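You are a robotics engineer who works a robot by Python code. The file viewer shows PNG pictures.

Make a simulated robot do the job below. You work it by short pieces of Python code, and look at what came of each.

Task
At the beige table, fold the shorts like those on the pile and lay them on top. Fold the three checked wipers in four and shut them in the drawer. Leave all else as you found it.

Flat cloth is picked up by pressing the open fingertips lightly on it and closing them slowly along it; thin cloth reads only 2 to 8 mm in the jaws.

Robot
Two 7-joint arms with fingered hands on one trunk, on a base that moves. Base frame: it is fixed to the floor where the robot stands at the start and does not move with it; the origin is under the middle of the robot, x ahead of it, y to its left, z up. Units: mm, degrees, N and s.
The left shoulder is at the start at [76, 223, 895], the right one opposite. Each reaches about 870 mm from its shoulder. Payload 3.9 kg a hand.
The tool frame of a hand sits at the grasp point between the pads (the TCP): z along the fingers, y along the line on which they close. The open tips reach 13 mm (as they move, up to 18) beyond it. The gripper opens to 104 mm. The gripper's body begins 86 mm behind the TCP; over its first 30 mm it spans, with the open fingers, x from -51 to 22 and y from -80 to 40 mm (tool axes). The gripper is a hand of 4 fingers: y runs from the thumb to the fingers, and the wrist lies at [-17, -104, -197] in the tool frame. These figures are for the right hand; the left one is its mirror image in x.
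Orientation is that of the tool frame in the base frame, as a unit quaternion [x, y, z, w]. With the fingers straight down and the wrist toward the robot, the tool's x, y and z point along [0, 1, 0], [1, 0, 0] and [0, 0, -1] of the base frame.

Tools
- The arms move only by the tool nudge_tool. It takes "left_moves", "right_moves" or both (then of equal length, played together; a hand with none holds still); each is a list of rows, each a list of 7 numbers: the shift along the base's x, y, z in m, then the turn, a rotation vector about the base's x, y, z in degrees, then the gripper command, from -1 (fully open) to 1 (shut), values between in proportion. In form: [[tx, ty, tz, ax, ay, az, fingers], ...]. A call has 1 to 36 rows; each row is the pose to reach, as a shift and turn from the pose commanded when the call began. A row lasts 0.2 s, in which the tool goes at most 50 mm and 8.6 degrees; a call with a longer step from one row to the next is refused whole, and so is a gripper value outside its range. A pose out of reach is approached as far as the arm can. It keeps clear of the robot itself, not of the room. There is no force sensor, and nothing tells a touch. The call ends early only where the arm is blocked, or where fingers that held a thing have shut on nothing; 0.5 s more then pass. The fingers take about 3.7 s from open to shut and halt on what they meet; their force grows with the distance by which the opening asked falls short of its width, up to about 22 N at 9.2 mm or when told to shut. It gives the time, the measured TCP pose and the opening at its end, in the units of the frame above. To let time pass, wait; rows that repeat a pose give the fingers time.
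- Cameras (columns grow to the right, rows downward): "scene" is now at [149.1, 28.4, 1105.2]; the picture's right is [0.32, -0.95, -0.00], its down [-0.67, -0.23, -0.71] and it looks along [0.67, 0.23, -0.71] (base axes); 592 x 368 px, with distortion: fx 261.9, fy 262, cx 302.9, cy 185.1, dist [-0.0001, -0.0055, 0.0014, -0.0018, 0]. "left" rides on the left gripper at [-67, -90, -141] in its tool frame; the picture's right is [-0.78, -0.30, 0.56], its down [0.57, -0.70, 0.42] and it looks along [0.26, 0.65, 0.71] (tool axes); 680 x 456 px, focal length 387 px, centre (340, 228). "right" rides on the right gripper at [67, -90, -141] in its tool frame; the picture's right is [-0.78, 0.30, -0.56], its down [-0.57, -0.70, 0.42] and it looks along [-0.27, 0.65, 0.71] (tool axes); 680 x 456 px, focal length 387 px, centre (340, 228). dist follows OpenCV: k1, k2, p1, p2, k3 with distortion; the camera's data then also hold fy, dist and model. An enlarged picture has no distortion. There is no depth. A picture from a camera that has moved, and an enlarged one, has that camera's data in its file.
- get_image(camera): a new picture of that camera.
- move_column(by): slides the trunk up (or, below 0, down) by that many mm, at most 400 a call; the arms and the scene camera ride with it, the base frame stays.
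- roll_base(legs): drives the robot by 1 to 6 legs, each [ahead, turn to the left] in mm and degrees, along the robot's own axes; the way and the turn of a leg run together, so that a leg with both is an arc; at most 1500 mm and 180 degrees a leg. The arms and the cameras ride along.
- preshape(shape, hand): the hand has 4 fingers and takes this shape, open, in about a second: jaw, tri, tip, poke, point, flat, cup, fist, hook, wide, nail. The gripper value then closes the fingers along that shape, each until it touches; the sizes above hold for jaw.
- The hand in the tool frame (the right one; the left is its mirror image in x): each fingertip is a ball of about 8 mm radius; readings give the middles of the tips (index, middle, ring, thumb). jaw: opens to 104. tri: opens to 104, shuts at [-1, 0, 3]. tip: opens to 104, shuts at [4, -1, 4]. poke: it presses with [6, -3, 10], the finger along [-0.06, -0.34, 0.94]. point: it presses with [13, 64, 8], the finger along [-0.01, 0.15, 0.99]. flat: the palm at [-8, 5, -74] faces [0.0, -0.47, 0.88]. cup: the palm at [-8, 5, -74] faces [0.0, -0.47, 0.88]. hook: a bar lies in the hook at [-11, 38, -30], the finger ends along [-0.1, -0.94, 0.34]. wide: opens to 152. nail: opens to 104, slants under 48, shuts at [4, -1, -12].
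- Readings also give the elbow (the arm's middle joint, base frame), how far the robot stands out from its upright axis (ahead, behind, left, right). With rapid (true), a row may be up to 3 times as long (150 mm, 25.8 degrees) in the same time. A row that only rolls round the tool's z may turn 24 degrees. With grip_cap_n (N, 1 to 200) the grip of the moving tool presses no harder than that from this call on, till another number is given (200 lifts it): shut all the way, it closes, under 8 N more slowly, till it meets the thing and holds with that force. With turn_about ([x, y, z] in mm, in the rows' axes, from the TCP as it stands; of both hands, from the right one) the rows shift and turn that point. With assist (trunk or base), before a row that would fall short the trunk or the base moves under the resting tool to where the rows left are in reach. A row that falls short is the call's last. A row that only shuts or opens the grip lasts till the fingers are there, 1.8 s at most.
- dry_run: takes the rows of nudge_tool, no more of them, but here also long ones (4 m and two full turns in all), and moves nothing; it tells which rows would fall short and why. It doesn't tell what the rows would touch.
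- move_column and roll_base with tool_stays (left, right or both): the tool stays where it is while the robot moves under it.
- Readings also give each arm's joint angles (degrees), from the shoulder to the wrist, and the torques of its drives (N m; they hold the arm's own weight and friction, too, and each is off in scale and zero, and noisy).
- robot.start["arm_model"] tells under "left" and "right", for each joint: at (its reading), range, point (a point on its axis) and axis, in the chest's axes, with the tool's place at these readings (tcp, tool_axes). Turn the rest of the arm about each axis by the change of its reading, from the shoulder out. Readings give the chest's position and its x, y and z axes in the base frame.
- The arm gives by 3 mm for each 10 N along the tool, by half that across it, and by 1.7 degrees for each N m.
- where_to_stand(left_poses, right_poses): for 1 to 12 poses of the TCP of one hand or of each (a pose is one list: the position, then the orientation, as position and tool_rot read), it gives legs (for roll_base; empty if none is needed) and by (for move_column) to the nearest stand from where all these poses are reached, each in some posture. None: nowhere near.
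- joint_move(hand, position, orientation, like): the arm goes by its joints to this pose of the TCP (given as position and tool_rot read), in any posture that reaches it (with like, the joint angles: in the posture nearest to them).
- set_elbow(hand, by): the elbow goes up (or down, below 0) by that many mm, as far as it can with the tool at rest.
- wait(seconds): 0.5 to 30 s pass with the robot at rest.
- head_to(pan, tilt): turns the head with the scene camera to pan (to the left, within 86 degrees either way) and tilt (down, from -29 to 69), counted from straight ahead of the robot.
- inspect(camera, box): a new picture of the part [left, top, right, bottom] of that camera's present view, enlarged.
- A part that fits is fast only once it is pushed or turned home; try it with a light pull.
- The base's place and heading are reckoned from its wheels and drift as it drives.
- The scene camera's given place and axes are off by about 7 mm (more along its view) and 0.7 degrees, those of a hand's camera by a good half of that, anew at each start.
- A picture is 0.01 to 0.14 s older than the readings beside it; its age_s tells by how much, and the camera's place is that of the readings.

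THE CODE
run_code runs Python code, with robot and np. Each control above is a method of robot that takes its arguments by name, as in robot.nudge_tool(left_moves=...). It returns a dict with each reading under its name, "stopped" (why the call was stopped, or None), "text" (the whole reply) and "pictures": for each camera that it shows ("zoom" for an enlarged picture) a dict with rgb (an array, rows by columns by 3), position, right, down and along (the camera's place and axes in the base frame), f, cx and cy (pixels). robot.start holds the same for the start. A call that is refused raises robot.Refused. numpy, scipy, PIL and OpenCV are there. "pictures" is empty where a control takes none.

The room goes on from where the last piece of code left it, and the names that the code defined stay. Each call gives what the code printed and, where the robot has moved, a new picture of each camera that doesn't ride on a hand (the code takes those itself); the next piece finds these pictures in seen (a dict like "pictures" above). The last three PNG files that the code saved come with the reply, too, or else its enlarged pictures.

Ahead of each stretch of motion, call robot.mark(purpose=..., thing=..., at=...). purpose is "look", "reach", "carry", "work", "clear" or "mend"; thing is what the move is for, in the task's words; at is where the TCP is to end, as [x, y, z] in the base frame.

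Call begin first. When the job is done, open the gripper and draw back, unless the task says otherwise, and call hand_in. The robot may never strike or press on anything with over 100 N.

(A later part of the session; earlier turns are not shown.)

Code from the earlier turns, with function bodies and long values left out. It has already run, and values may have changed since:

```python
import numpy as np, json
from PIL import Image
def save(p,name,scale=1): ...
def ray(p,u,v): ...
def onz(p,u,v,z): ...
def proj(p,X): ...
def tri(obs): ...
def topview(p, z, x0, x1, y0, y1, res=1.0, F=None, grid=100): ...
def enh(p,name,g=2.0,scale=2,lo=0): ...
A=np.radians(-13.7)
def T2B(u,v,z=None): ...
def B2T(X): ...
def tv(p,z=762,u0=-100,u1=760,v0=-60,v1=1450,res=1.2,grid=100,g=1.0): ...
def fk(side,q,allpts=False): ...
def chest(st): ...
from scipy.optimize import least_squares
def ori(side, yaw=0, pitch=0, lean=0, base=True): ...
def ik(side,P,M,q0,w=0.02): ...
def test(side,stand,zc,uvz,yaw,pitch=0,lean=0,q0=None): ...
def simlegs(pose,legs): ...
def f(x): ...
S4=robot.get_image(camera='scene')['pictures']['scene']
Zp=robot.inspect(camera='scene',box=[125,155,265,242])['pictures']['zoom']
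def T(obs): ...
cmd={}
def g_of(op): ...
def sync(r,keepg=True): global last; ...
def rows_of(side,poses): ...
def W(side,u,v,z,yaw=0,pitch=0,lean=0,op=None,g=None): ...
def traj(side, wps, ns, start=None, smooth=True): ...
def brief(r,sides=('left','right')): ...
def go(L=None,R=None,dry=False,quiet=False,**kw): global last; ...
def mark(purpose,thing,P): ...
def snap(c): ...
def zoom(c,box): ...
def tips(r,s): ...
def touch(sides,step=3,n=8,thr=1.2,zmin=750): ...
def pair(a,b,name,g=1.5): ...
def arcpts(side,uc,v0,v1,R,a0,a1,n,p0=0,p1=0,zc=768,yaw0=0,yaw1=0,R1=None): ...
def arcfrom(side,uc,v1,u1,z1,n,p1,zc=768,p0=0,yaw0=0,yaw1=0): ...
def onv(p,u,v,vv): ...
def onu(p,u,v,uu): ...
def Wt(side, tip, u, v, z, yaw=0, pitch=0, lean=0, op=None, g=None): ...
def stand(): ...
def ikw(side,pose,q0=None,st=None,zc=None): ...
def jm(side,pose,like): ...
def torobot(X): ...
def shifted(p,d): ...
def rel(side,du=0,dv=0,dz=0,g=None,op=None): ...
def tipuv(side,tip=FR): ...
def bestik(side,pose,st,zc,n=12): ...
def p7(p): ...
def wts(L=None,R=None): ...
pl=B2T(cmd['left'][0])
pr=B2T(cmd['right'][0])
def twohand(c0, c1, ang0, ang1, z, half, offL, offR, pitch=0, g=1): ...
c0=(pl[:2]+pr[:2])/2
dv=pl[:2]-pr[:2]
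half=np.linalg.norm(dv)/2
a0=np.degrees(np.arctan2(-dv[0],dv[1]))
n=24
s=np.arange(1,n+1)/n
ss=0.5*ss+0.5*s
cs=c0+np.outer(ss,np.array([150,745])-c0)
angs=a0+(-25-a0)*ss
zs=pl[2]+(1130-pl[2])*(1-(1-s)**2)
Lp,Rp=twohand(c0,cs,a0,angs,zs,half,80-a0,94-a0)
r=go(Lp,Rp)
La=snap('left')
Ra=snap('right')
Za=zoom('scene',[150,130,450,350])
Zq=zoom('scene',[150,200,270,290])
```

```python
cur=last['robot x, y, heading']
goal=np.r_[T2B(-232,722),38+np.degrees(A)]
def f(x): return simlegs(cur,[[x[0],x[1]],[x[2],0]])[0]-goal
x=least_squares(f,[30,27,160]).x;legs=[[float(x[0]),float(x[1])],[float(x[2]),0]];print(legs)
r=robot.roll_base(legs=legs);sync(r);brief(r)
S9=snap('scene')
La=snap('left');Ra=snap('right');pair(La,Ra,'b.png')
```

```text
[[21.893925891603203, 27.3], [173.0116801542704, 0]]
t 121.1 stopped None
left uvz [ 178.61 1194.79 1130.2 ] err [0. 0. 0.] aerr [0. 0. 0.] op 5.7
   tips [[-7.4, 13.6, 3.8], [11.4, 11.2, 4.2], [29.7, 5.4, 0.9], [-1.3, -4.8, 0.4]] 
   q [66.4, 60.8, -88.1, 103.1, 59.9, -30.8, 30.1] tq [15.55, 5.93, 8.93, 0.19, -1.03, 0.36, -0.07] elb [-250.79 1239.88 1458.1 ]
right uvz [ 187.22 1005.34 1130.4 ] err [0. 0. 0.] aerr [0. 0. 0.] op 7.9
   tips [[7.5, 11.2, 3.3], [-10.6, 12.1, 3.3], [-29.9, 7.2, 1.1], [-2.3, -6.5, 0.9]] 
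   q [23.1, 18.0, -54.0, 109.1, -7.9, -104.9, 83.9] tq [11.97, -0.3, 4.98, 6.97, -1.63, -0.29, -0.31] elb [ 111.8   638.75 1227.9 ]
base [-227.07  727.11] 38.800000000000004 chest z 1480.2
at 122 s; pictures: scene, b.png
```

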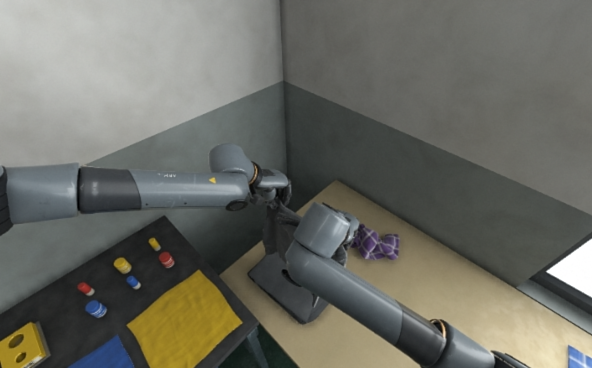

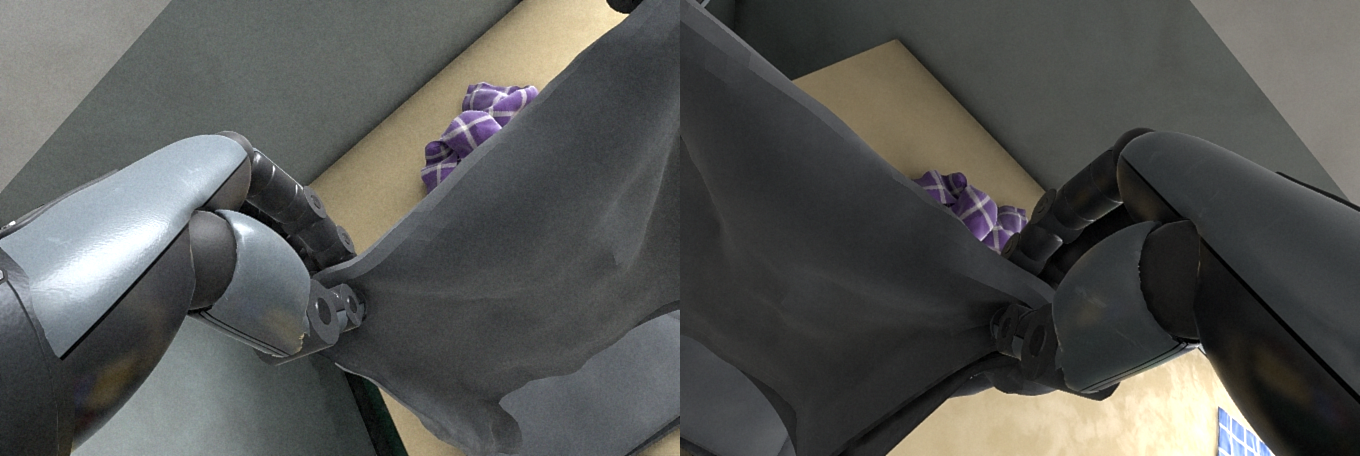

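```python
Zq=zoom('scene',[225,220,365,330]);Image.fromarray(tv(Zq,z=785,u0=0,u1=450,v0=900,v1=1400,res=0.6,grid=50,g=2)).save('t1.png')
def W2(u,v,z,ang,pitch=0,g=1,op=None):
    a=np.radians(ang);lv=np.array([-np.sin(a),np.cos(a)]);c=np.array([u,v])
    kw=dict(g=g) if op is None else dict(op=op)
    return W('left',*(c+half*lv),z,ang+offL,pitch,**kw),W('right',*(c-half*lv),z,ang+offR,pitch,**kw)
offL,offR=80-a0,94-a0
def traj2(wps,ns): return traj('left',[w[0] for w in wps],ns),traj('right',[w[1] for w in wps],ns)
for zc in [1380,1330,1280]:
    print(zc)
    for w in [W2(365,1150,1040,5,15),W2(200,1136,880,5,15),W2(100,1128,815,5,25)]:
        print('  ',ikw('left',w[0],last['left_joint angles'],zc=zc),ikw('right',w[1],last['right_joint angles'],zc=zc))
```

```text
1380
   (array([ 70.,  32., -80.,  59.,  80., -20.,   4.]), 0.0, 0.0, array([-120., 1185., 1318.])) (array([ 36.,  25., -50.,  87.,  -8., -81.,  82.]), 0.0, 0.0, array([ 182.,  666., 1178.]))
   (array([ 37.,  44., -70.,  76.,  39.,  -8.,  22.]), 0.0, 0.0, array([-260., 1192., 1215.])) (array([ 25.,  15., -70.,  78., -24., -82., 105.]), 0.0, 0.0, array([ 109.,  660., 1125.]))
   (array([ 21.,  48., -66.,  78.,  55.,  11.,  -5.]), 0.0, 0.0, array([-334., 1170., 1187.])) (array([ 22.,   3., -87.,  58., -34., -87., 125.]), 0.0, 0.0, array([  50.,  693., 1111.]))
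1330
   (array([ 73.,  37., -80.,  66.,  79., -23.,   9.]), 0.0, 0.0, array([-131., 1199., 1294.])) (array([ 38.,  26., -47.,  92.,  -6., -87.,  78.]), 0.0, 0.0, array([ 190.,  671., 1138.]))
   (array([ 39.,  50., -70.,  86.,  37., -13.,  28.]), 0.0, 0.0, array([-275., 1210., 1191.])) (array([ 25.,  17., -67.,  88., -23., -88.,  99.]), 0.0, 0.0, array([ 118.,  654., 1078.]))
   (array([ 14.,  51., -55.,  89.,  43.,   3.,   3.]), 0.0, 0.0, array([-367., 1165., 1141.])) (array([ 22.,   7., -84.,  72., -35., -93., 118.]), 0.0, 0.0, array([  67.,  678., 1062.]))
1280
   (array([ 76.,  40., -78.,  70.,  79., -28.,  11.]), 0.0, 0.0, array([-138., 1208., 1267.])) (array([ 41.,  26., -44.,  96.,  -3., -92.,  74.]), 0.0, 0.0, array([ 199.,  680., 1100.]))
   (array([ 44.,  57., -72.,  94.,  38., -16.,  33.]), 0.0, 0.0, array([-285., 1227., 1174.])) (array([ 26.,  18., -65.,  96., -22., -93.,  94.]), 0.0, 0.0, array([ 126.,  654., 1033.]))
   (array([ 11.,  56., -50.,  98.,  35.,  -3.,  12.]), 0.0, 0.0, array([-389., 1170., 1106.])) (array([ 23.,  10., -82.,  82., -35., -98., 111.]), 0.0, 0.0, array([  80.,  670., 1014.]))
at 126 s; pictures: t1.png
```

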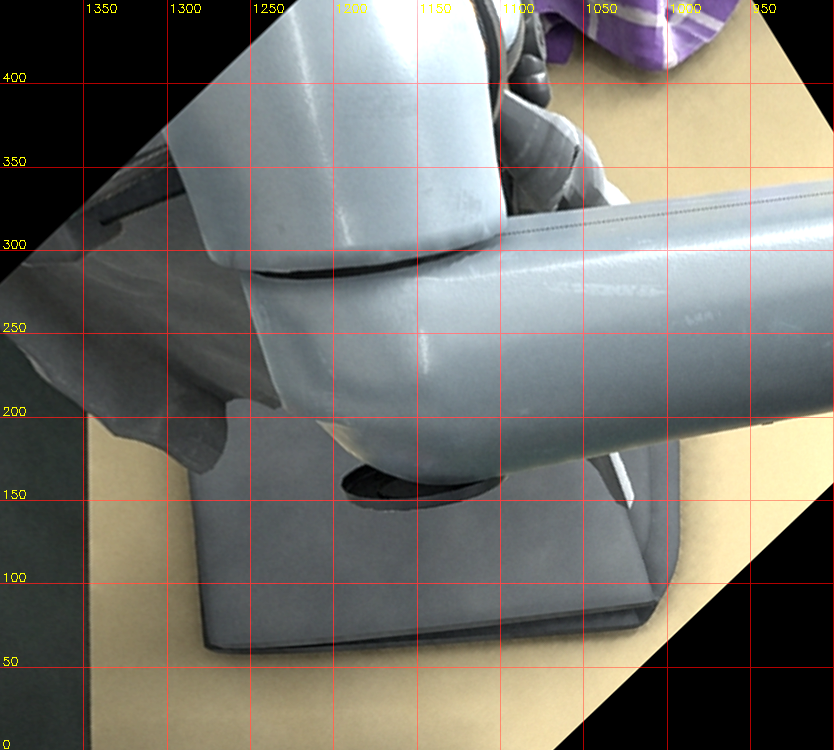

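```python
mark("carry","the folded shorts",W2(100,1128,815,5)[1][0])
r=robot.move_column(by=-80);sync(r)
Lp,Rp=traj2([W2(300,1135,1052,4,5),W2(368,1150,1040,5,8)],[6,5])
d=go(Lp,Rp,dry=True)
if 'every row' in d['text']:
    r=go(Lp,Rp)
    La=snap('left');Ra=snap('right');pair(La,Ra,'b.png')
    Za=zoom('scene',[220,130,440,330]);enh(Za,'a.png',2,2)
```

```text
every row is in reach
left fingertips at the last pose, as now bent (base frame): [[1220.0, 1044.0, 1038.0], [1223.0, 1063.0, 1037.0], [1222.0, 1083.0, 1040.0], [1204.0, 1055.0, 1038.0]]
right fingertips at the last pose, as now bent (base frame): [[1192.0, 876.0, 1039.0], [1193.0, 857.0, 1038.0], [1187.0, 838.0, 1041.0], [1173.0, 866.0, 1039.0]]
t 130.3 stopped None
left uvz [ 360.65 1243.08 1038.8 ] err [ 0.59 -1.39 -1.2 ] aerr [-0.01  0.24  0.06] op 5.7
   tips [[-7.4, 13.6, 3.8], [11.4, 11.2, 4.2], [29.7, 5.4, 0.9], [-1.3, -4.8, 0.4]] 
   q [72.1, 20.0, -77.3, 38.7, 94.9, -29.4, -14.3] tq [20.61, 6.07, 4.9, -0.29, -0.94, 0.89, -0.02] elb [ -81.28 1136.07 1330.2 ]
right uvz [ 376.89 1054.87 1039.5 ] err [ 0.42 -0.96 -0.5 ] aerr [ 0.04  0.38 -0.01] op 7.8
   tips [[7.5, 11.2, 3.3], [-10.7, 13.0, 4.4], [-29.9, 7.2, 1.1], [-2.3, -6.5, 0.9]] 
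   q [37.0, 21.8, -46.5, 81.0, -1.9, -79.2, 77.1] tq [16.74, 4.26, 6.49, 6.24, -1.86, -0.02, -0.25] elb [ 168.29  673.01 1195.  ]
base [-227.24  726.96] 38.800000000000004 chest z 1399.6
at 131 s; pictures: scene, b.png, a.png
```

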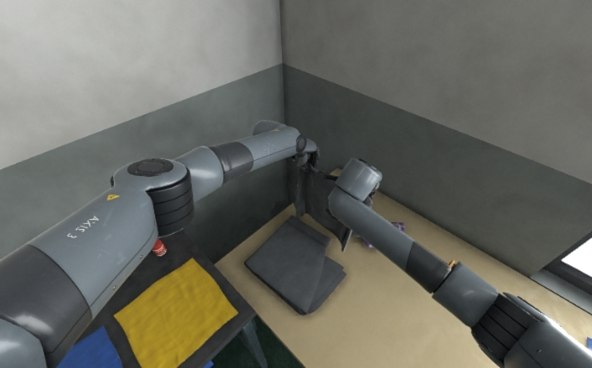

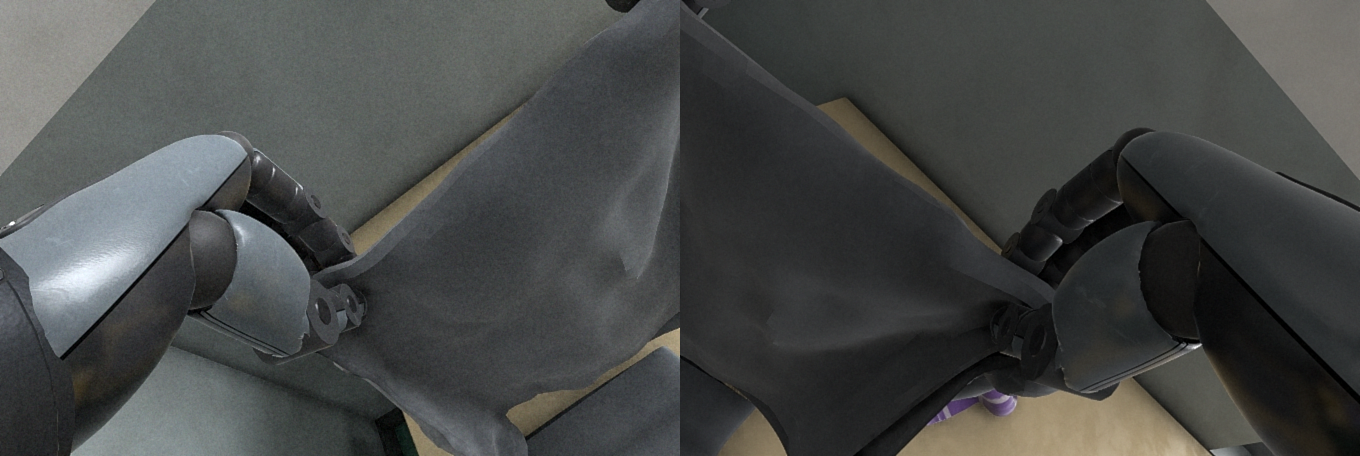

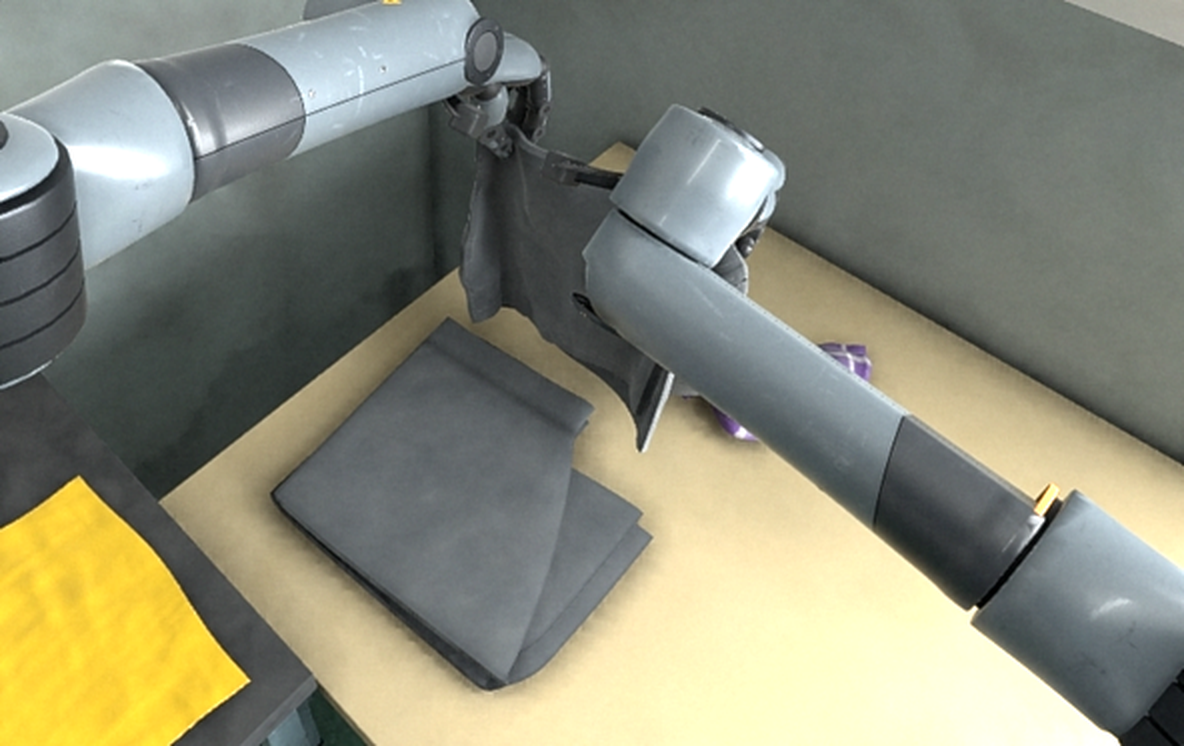

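```python
print('outer notch',T([(La,505,416,1),(Za,505,307,2)]))
for z in [800,820,840,860]: print(z,B2T(onz(Za,321,225,z)),B2T(onz(Za,239,160,z)),B2T(onz(Za,290,182,z)))
Zb=zoom('scene',[280,180,380,260]);enh(Zb,'a.png',2.2,2)
```

```text
outer notch (array([ 349.71, 1242.67,  828.82]), array([3.9, 3.9]))
800 [ 326.83 1050.56  800.  ] [ 331.46 1269.2   800.  ] [ 362.13 1155.67  800.  ]
820 [ 315.72 1044.84  820.  ] [ 320.23 1258.07  820.  ] [ 350.14 1147.35  820.  ]
840 [ 304.61 1039.12  840.  ] [ 309.01 1246.94  840.  ] [ 338.16 1139.03  840.  ]
860 [ 293.5 1033.4  860. ] [ 297.78 1235.82  860.  ] [ 326.17 1130.71  860.  ]
at 135 s; pictures: a.png
```

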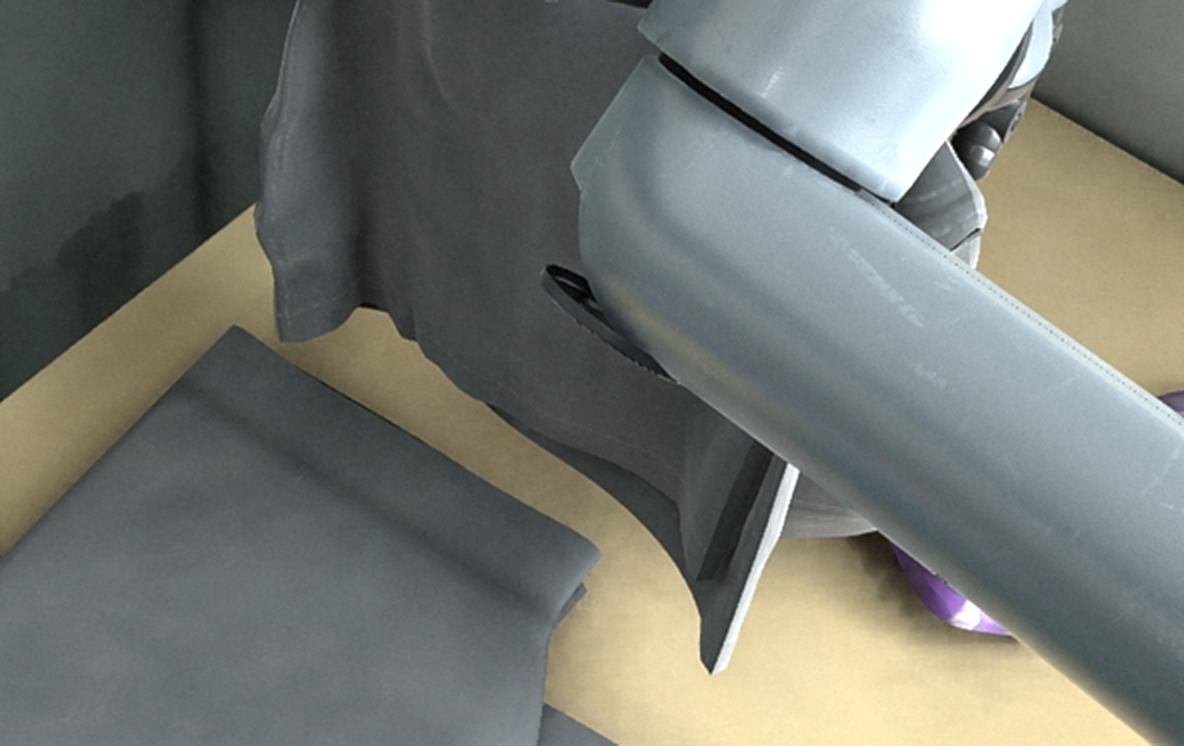

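```python
wp=[W2(368,1150,996,5,12),W2(315,1145,975,5,12),W2(200,1136,882,5,15),W2(112,1129,822,5,28)]
Lp,Rp=traj2(wp,[4,4,9,7])
d=go(Lp,Rp,dry=True)
if 'every row' in d['text']:
    r=go(Lp,Rp)
    La=snap('left');Ra=snap('right');pair(La,Ra,'b.png')
    Za=zoom('scene',[220,180,400,340]);enh(Za,'a.png',2,2)
```

```text
every row is in reach
left fingertips at the last pose, as now bent (base frame): [[966.0, 1084.0, 824.0], [969.0, 1103.0, 823.0], [968.0, 1123.0, 824.0], [951.0, 1095.0, 819.0]]
right fingertips at the last pose, as now bent (base frame): [[938.0, 916.0, 825.0], [940.0, 897.0, 825.0], [933.0, 878.0, 825.0], [921.0, 907.0, 818.0]]
t 141.7 stopped None
left uvz [ 104.08 1223.97  822.1 ] err [0.48 0.58 0.1 ] aerr [ 0.09  0.19 -0.16] op 4.3
   tips [[-8.0, 12.2, 4.8], [11.4, 11.2, 4.2], [30.2, 5.2, 0.2], [-1.3, -4.8, 0.4]] 
   q [28.5, 44.1, -78.4, 68.6, 60.9, 21.4, -3.2] tq [10.62, 5.02, 5.2, 2.07, -0.51, 0.82, 0.0] elb [-303.11 1167.43 1208.9 ]
right uvz [ 120.34 1035.25  822.1 ] err [0.21 0.51 0.1 ] aerr [0.22 0.1  0.03] op 7.5
   tips [[7.3, 10.4, 4.0], [-10.7, 13.0, 4.4], [-29.9, 7.2, 1.1], [-2.3, -6.5, 0.9]] 
   q [20.0, -1.9, -83.0, 47.1, -40.7, -82.0, 127.5] tq [8.89, -5.24, 2.21, 5.52, -1.3, -0.55, -0.21] elb [  19.11  694.28 1129.9 ]
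base [-227.24  726.96] 38.800000000000004 chest z 1400.4
at 142 s; pictures: scene, b.png, a.png
```

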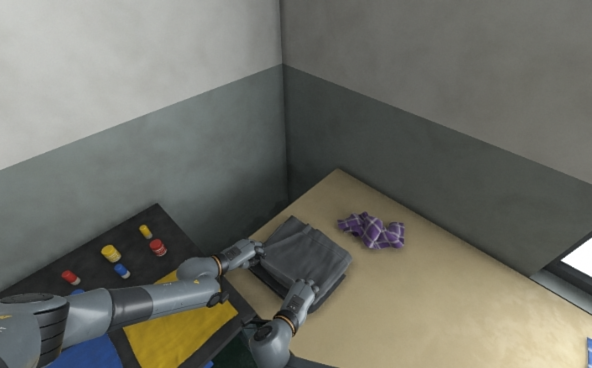

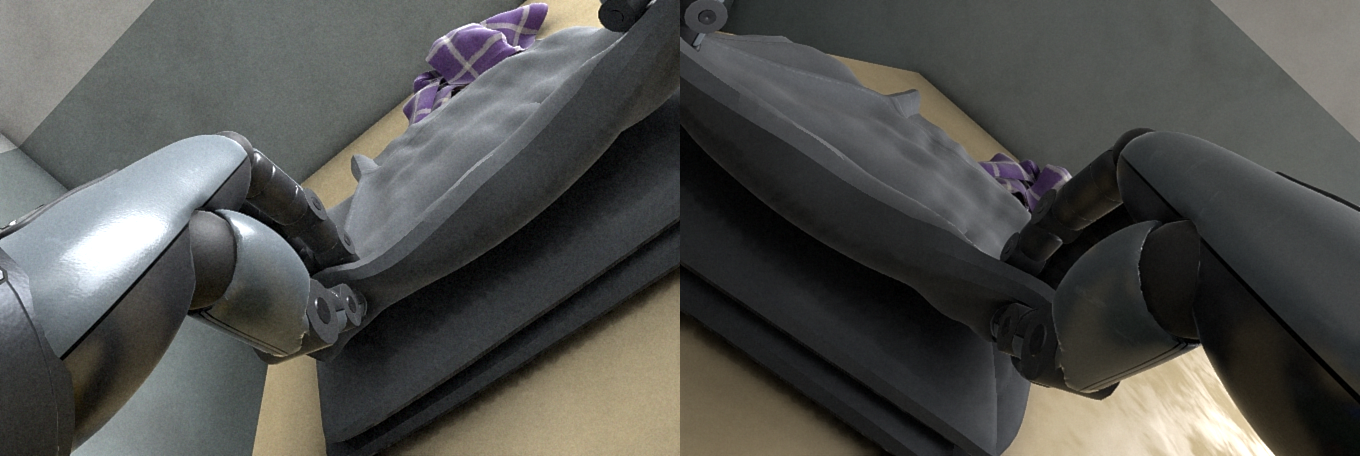

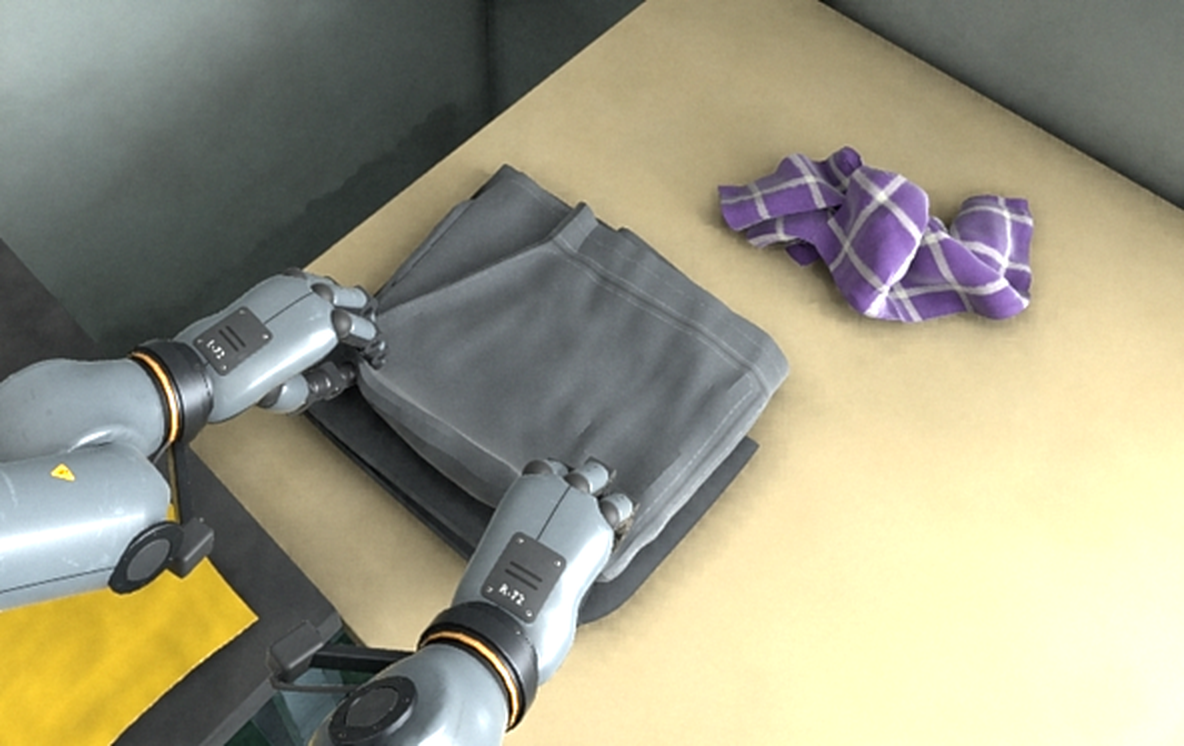

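```python
Image.fromarray(tv(Za,z=795,u0=0,u1=450,v0=900,v1=1400,res=0.6,grid=50,g=2)).save('t1.png')
print('pile FL',T([(La,329,441,1),(Za,304,412,2)]),'FR',T([(Ra,313,450,1),(Za,575,612,2)]))
print('waist tip',T([(La,357,154,1),(Ra,235,90,1),(Za,583,203,2)]))
```

```text
pile FL (array([  53.63, 1238.47,  806.6 ]), array([2.8, 2.8])) FR (array([  92.67, 1008.92,  778.64]), array([3.6, 3.6]))
waist tip (array([ 313.31, 1202.36,  822.36]), array([5.8, 4.5, 5.9]))
at 142 s; pictures: t1.png
```

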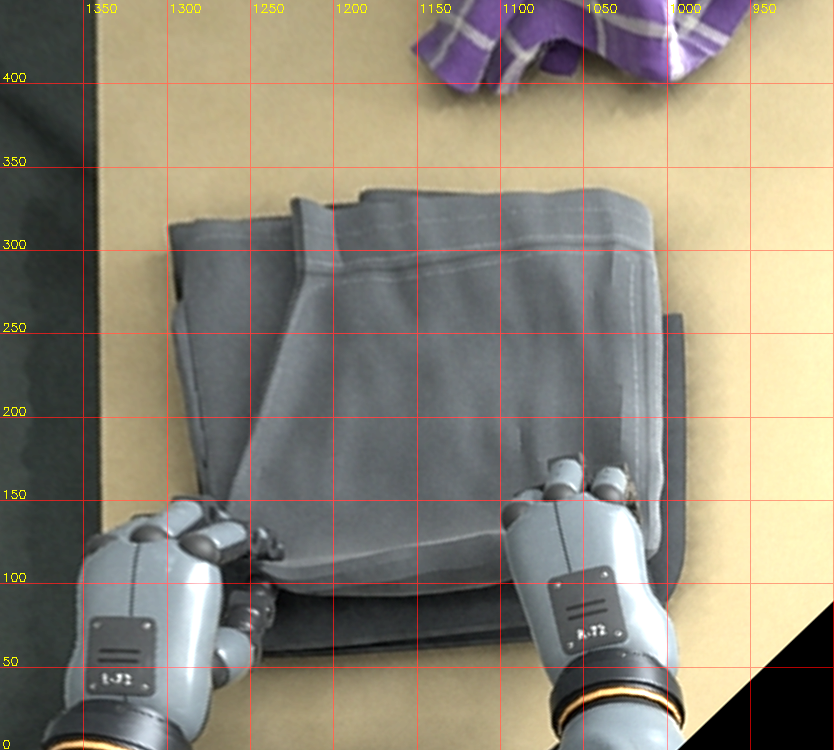

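```python
mark("clear","the folded shorts",W2(50,1124,880,5)[1][0])
wp=[W2(99,1128,812,5,38),W2(95,1128,813,5,38,op=32),W2(55,1124,820,5,34,op=34),W2(45,1120,880,5,20,op=45)]
Lp,Rp=traj2(wp,[3,6,4,4])
d=go(Lp,Rp,dry=True)
if 'every row' in d['text']:
    r=go(Lp,Rp)
    La=snap('left');Ra=snap('right');pair(La,Ra,'b.png')
    Za=zoom('scene',[220,180,400,340]);enh(Za,'a.png',2,2)
    Image.fromarray(tv(Za,z=795,u0=0,u1=450,v0=900,v1=1400,res=0.6,grid=50,g=2)).save('t1.png')
```

```text
right hand would fall short: row 3, 4, 5, 6, 7, 8, 9, 10, 11, 12, 13 (row 3: the arm would meet the robot's body; short by 3.0 mm and 3.0 degrees; another posture of the arm reaches the last pose; with assist the robot looks for a place from which the rows are in reach)
left fingertips at the last pose, as now bent (base frame): [[899.0, 1091.0, 880.0], [902.0, 1110.0, 880.0], [900.0, 1130.0, 882.0], [884.0, 1103.0, 877.0]]
right fingertips at the last pose, as now bent (base frame): [[871.0, 923.0, 881.0], [873.0, 904.0, 881.0], [866.0, 885.0, 882.0], [853.0, 914.0, 877.0]]
at 142 s; pictures: scene
```

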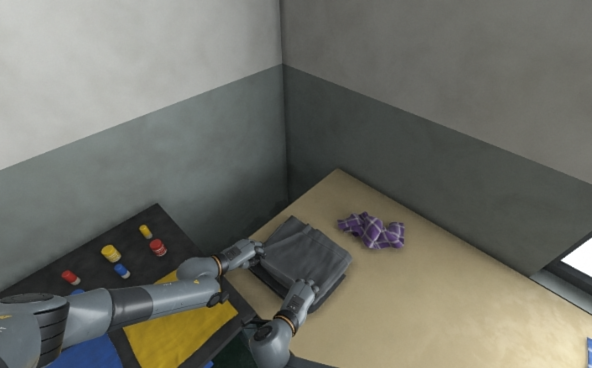

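```python
def altR(w,yaw,pitch): 
    t=B2T(w[1][0]);return (w[0],W('right',*t,yaw,pitch,g=w[1][2]))
for pit,yw in [(32,22),(28,20),(26,13)]:
    wp2=[altR(wp[0],yw,pit),altR(wp[1],yw,pit),altR(wp[2],yw+10,pit-4),altR(wp[3],yw+15,15)]
    Lp,Rp=traj2(wp2,[3,6,4,4])
    d=go(Lp,Rp,dry=True)
    if 'every row' in d['text']:
        r=go(Lp,Rp)
        La=snap('left');Ra=snap('right');pair(La,Ra,'b.png')
        Za=zoom('scene',[220,180,400,340]);enh(Za,'a.png',2,2)
        Image.fromarray(tv(Za,z=795,u0=0,u1=450,v0=900,v1=1400,res=0.6,grid=50,g=2)).save('t1.png')
        break
```

```text
every row is in reach
left fingertips at the last pose, as now bent (base frame): [[899.0, 1091.0, 880.0], [902.0, 1110.0, 880.0], [900.0, 1130.0, 882.0], [884.0, 1103.0, 877.0]]
right fingertips at the last pose, as now bent (base frame): [[867.0, 928.0, 880.0], [876.0, 911.0, 880.0], [878.0, 891.0, 881.0], [854.0, 911.0, 878.0]]
t 146.6 stopped None
left uvz [  37.21 1214.98  880.1 ] err [0.6  0.56 0.1 ] aerr [0.03 0.21 0.04] op 44.8
   tips [[-9.5, 30.6, 4.3], [11.0, 30.3, 4.0], [32.3, 29.4, 0.4], [0.5, -31.2, 2.1]] 
   q [5.1, 54.0, -45.7, 97.4, 61.9, -7.5, -19.3] tq [7.75, 6.55, 5.91, 4.79, -0.51, 0.8, -0.03] elb [-413.73 1144.48 1215.9 ]
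right uvz [  53.15 1026.29  880.6 ] err [0.04 0.59 0.6 ] aerr [-0.05  0.13 -0.01] op 43.5
   tips [[9.2, 29.4, 4.0], [-11.0, 30.3, 3.7], [-32.2, 29.9, 1.5], [0.2, -30.2, 3.8]] 
   q [18.4, 17.5, -84.9, 87.1, -34.1, -75.3, 102.3] tq [8.01, -2.66, 3.73, 6.49, -1.52, -0.17, -0.18] elb [  81.07  617.88 1131.  ]
base [-227.24  726.96] 38.800000000000004 chest z 1399.9
at 147 s; pictures: scene, b.png, a.png, t1.png
```

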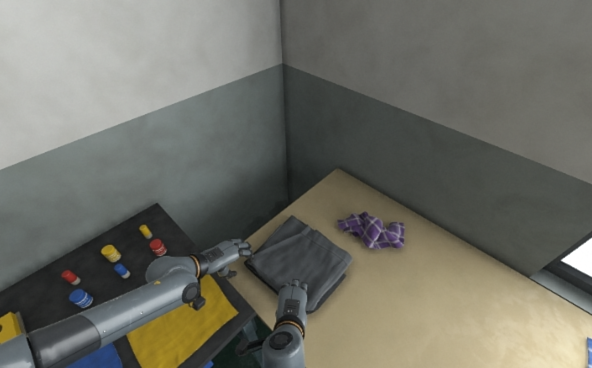

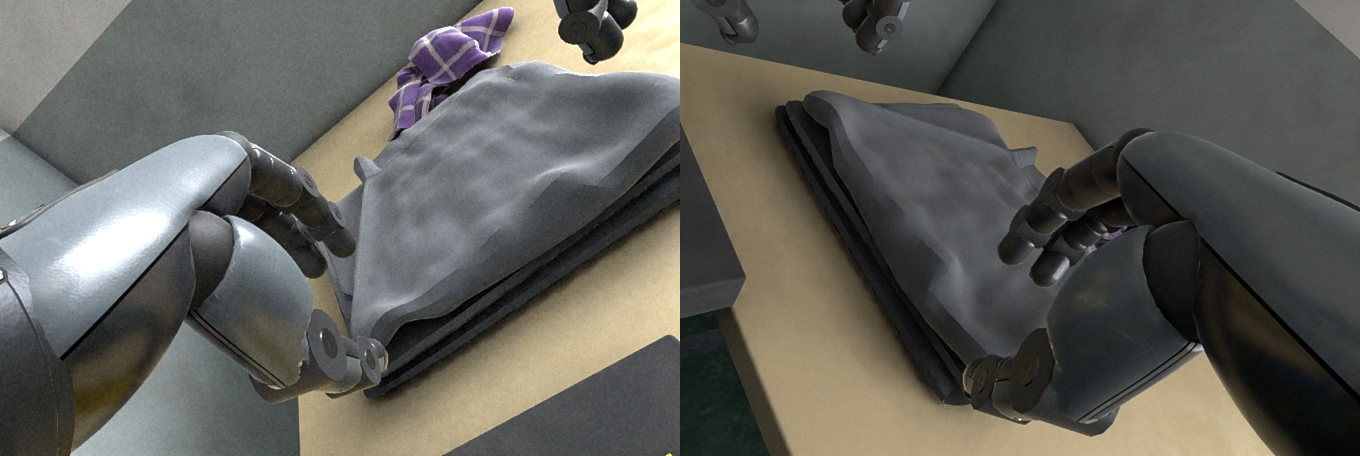

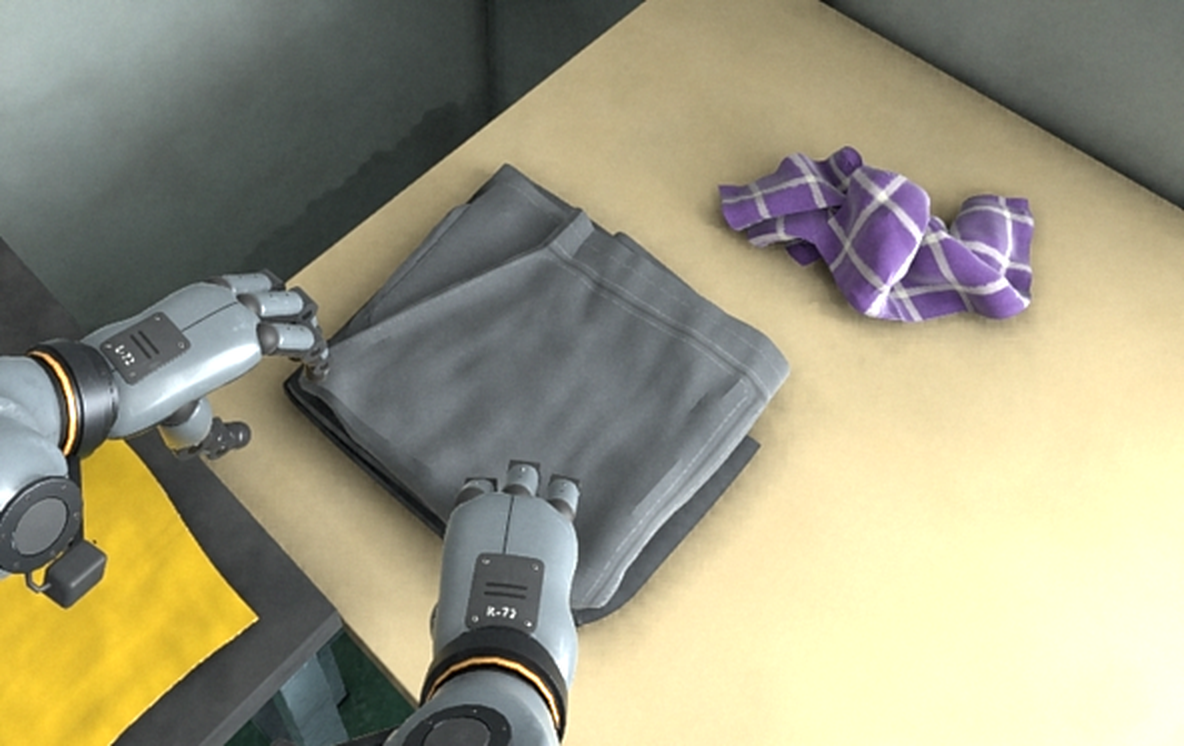

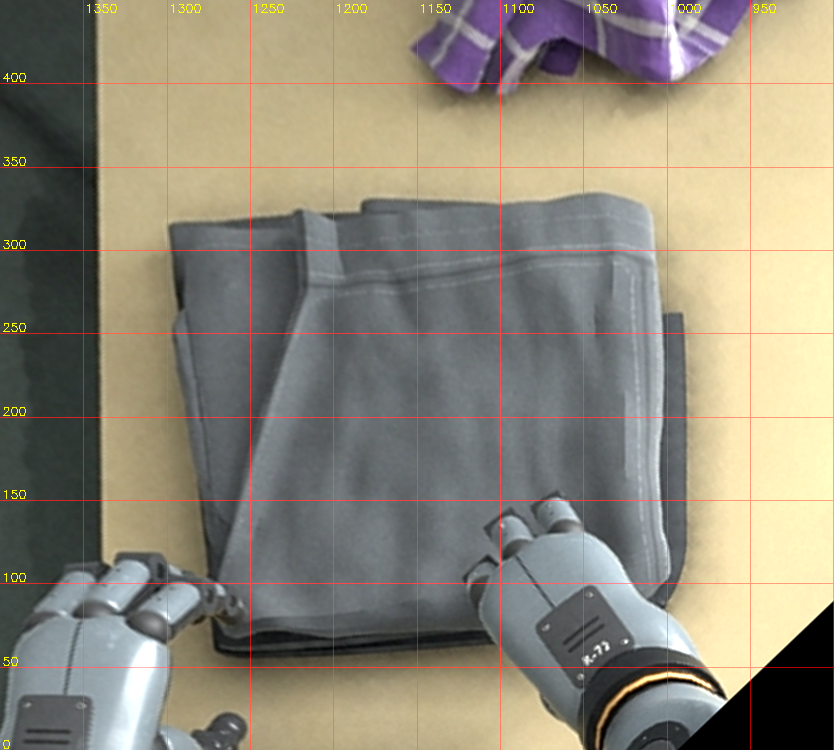

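```python
Zw1=zoom('scene',[330,200,415,260]);enh(Zw1,'a.png',2,2)
Zw2=zoom('left',[370,0,560,150]);enh(Zw2,'b.png',1.6,1.5)
Image.fromarray(tv(Zw1,z=775,u0=350,u1=700,v0=860,v1=1220,res=0.4,grid=50,g=2)).save('t1.png')
```

```text
at 147 s; pictures: a.png, b.png, t1.png
```

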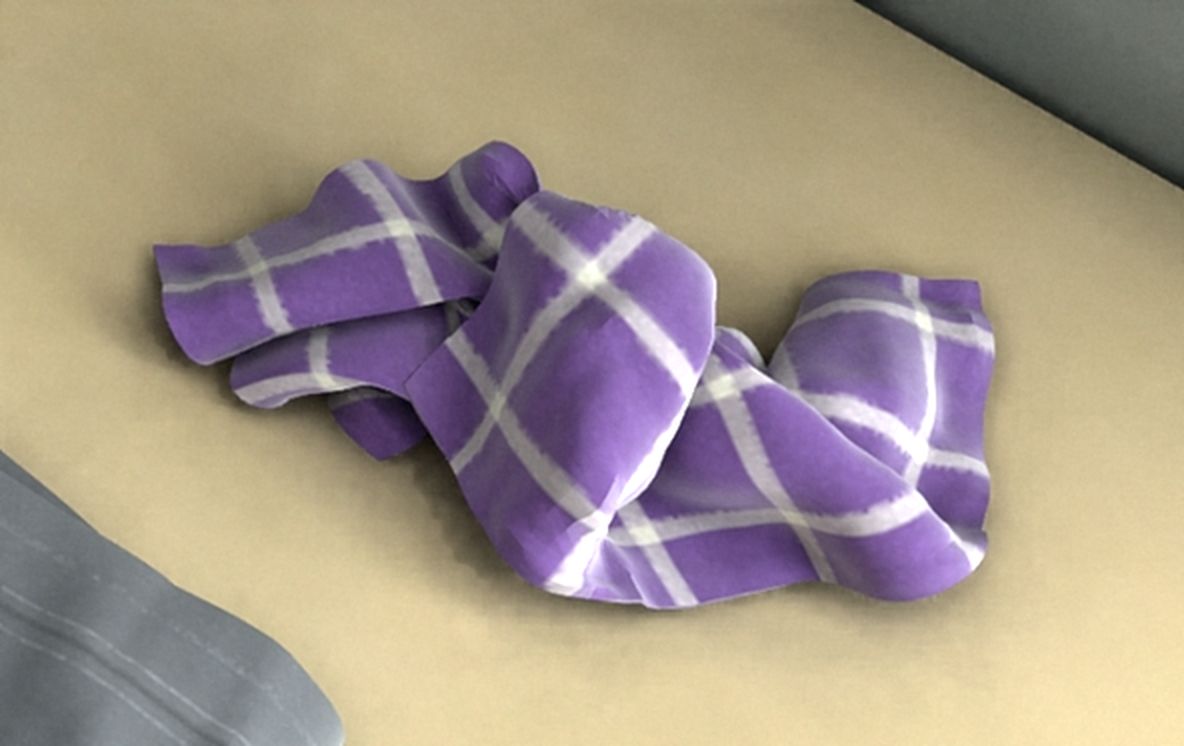

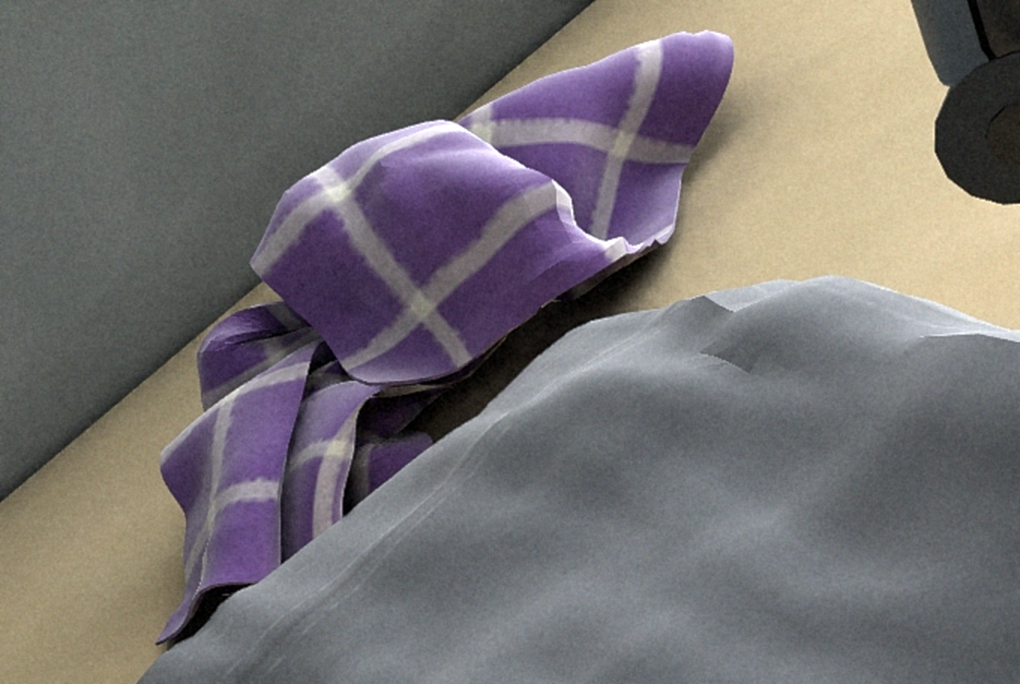

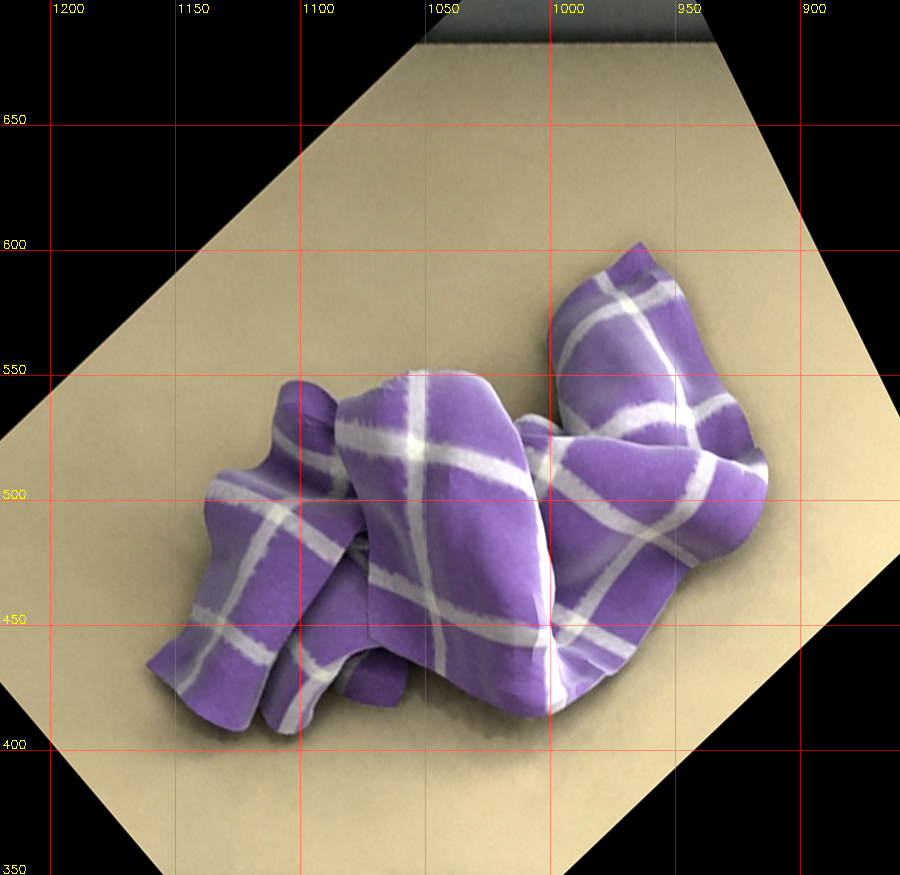

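```python
C1=B2T(onz(Zw1,153/2,245/2,762));C2=B2T(onz(Zw1,978/2,282/2,762));print(C1,C2)
for st in [stand(),(-200,748,34)]:
  for zc in [1080,1150]:
    print(st,zc,ikw('left',W('left',C1[0]+8,C1[1]-25,765,22),[60,30,-50,60,50,-50,30],st,zc),ikw('right',W('right',C2[0]-14,C2[1]-4,765,20),[60,30,-50,60,50,-50,30],st,zc))
Lp=traj('left',[W('left',250,1150,960,15,0,op=42)],[9]);Rp=traj('right',[W('right',380,880,950,25,0,op=32)],[9])
d=go(Lp,Rp,dry=True)
```

```text
[ 442.88 1166.95  762.  ] [614.44 965.67 762.  ]
(np.float64(-227.2379620563624), np.float64(726.9641522114217), np.float64(38.800000000000004)) 1080 (array([  86.,   -4., -103.,   21.,   88.,  -35.,   38.]), 12.3, 3.8, array([ -10., 1029., 1040.])) (array([ 57.,  39., -49.,  52.,  41., -56.,  46.]), 0.0, 0.0, array([254., 672., 990.]))
(np.float64(-227.2379620563624), np.float64(726.9641522114217), np.float64(38.800000000000004)) 1150 (array([  81.,   -6., -117.,   21.,   88.,  -25.,   48.]), 24.6, 6.3, array([ -18., 1027., 1077.])) (array([ 57.,  32., -53.,  38.,  41., -45.,  45.]), 0.0, 0.0, array([ 238.,  702., 1042.]))
(-200, 748, 34) 1080 (array([ 68.,  11., -60.,  48.,  39., -55.,  43.]), 0.0, 0.0, array([  -1., 1113.,  990.])) (array([ 56.,  38., -50.,  60.,  38., -59.,  49.]), 0.0, 0.0, array([270., 656., 980.]))
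(-200, 748, 34) 1150 (array([ 67.,   3., -64.,  32.,  41., -44.,  41.]), 0.0, 0.0, array([  11., 1074., 1047.])) (array([ 54.,  32., -53.,  49.,  35., -50.,  49.]), 0.0, 0.0, array([ 257.,  677., 1029.]))
every row is in reach
left fingertips at the last pose, as now bent (base frame): [[1110.0, 981.0, 956.0], [1110.0, 1001.0, 956.0], [1109.0, 1022.0, 960.0], [1049.0, 989.0, 957.0]]
right fingertips at the last pose, as now bent (base frame): [[1170.0, 711.0, 947.0], [1174.0, 692.0, 947.0], [1178.0, 671.0, 950.0], [1112.0, 691.0, 948.0]]
at 147 s; pictures: scene
```

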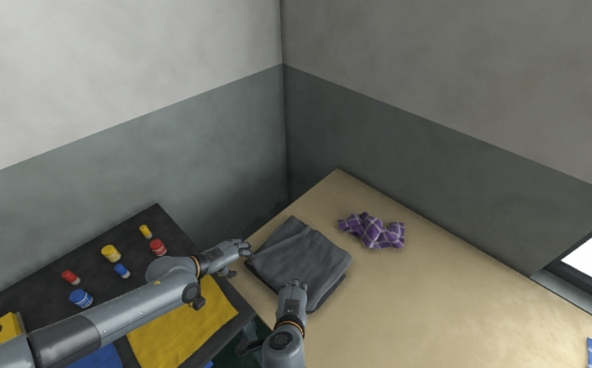

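```python
mark("reach","the crumpled wiper's corners",T2B(600,962,765))
r=go(Lp,Rp,quiet=True)
r=robot.move_column(by=-280,tool_stays='both');print(r['stopped']);sync(r)
r=robot.roll_base(legs=[[30,-5]]);sync(r);brief(r)
La=snap('left');Ra=snap('right');pair(La,Ra,'b.png');Lw0,Rw0=La,Ra
```

```text
None
t 155.6 stopped None
left uvz [ 310.51 1125.36  959.9 ] err [0. 0. 0.] aerr [0. 0. 0.] op 43.8
   tips [[-9.3, 29.2, 4.2], [11.0, 30.3, 4.0], [31.5, 28.9, 0.1], [0.2, -30.1, 3.6]] 
   q [47.2, 16.0, -25.3, 98.3, 27.6, -93.4, 22.2] tq [15.35, 0.45, 4.79, 5.87, -0.86, 0.53, -0.02] elb [ -79.55 1132.38  953.9 ]
right uvz [416.25 844.41 950.3 ] err [0. 0. 0.] aerr [0. 0. 0.] op 31.7
   tips [[8.7, 23.3, 4.1], [-10.4, 23.7, 4.2], [-32.9, 23.6, 1.5], [-0.3, -25.4, 3.0]] 
   q [42.0, 78.9, -41.3, 126.8, 50.7, -78.5, 72.1] tq [13.16, 9.57, 9.48, 0.39, -1.5, 0.24, -0.21] elb [ 237.01  454.05 1105.  ]
base [-199.99  746.06] 33.6 chest z 1122.3
at 156 s; pictures: scene, b.png
```

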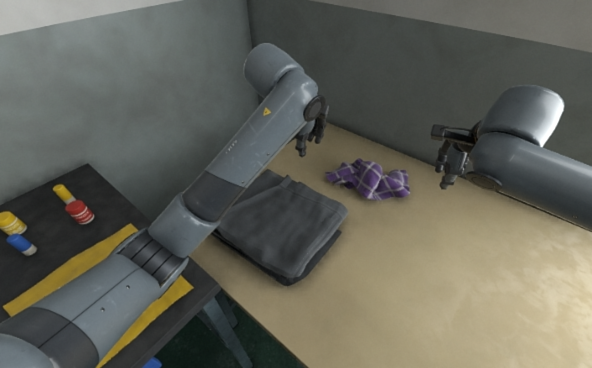

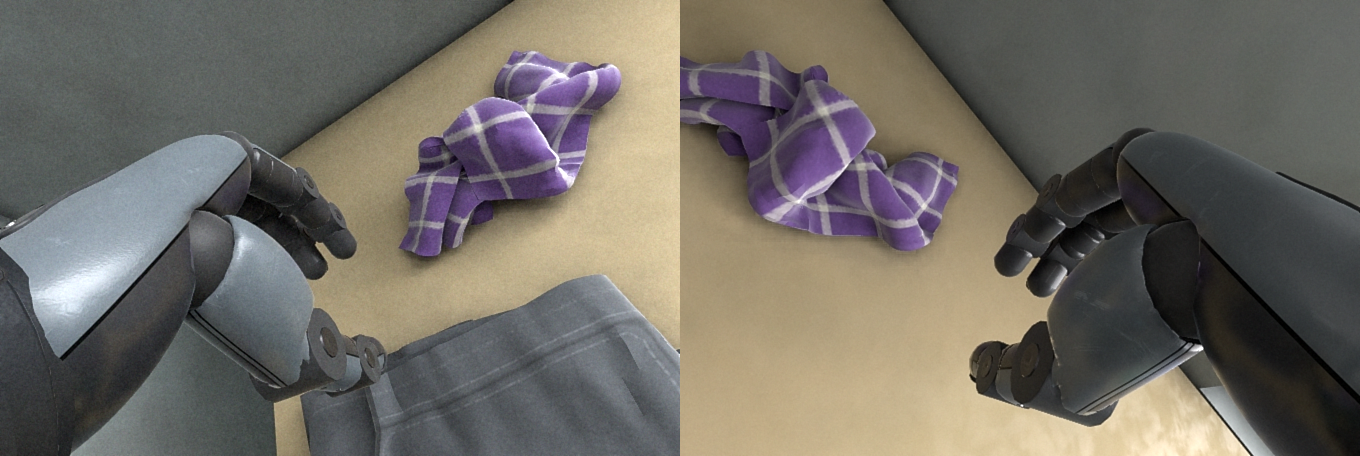

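```python
ZL=zoom('left',[370,30,660,270]);enh(ZL,'a.png',1.6,1.5)
ZR=zoom('right',[0,30,320,270]);enh(ZR,'b.png',1.8,1.5)
Zw2=zoom('scene',[315,145,425,215]);enh(Zw2,'c.png',1.8,2)
```

```text
at 156 s; pictures: a.png, b.png, c.png
```

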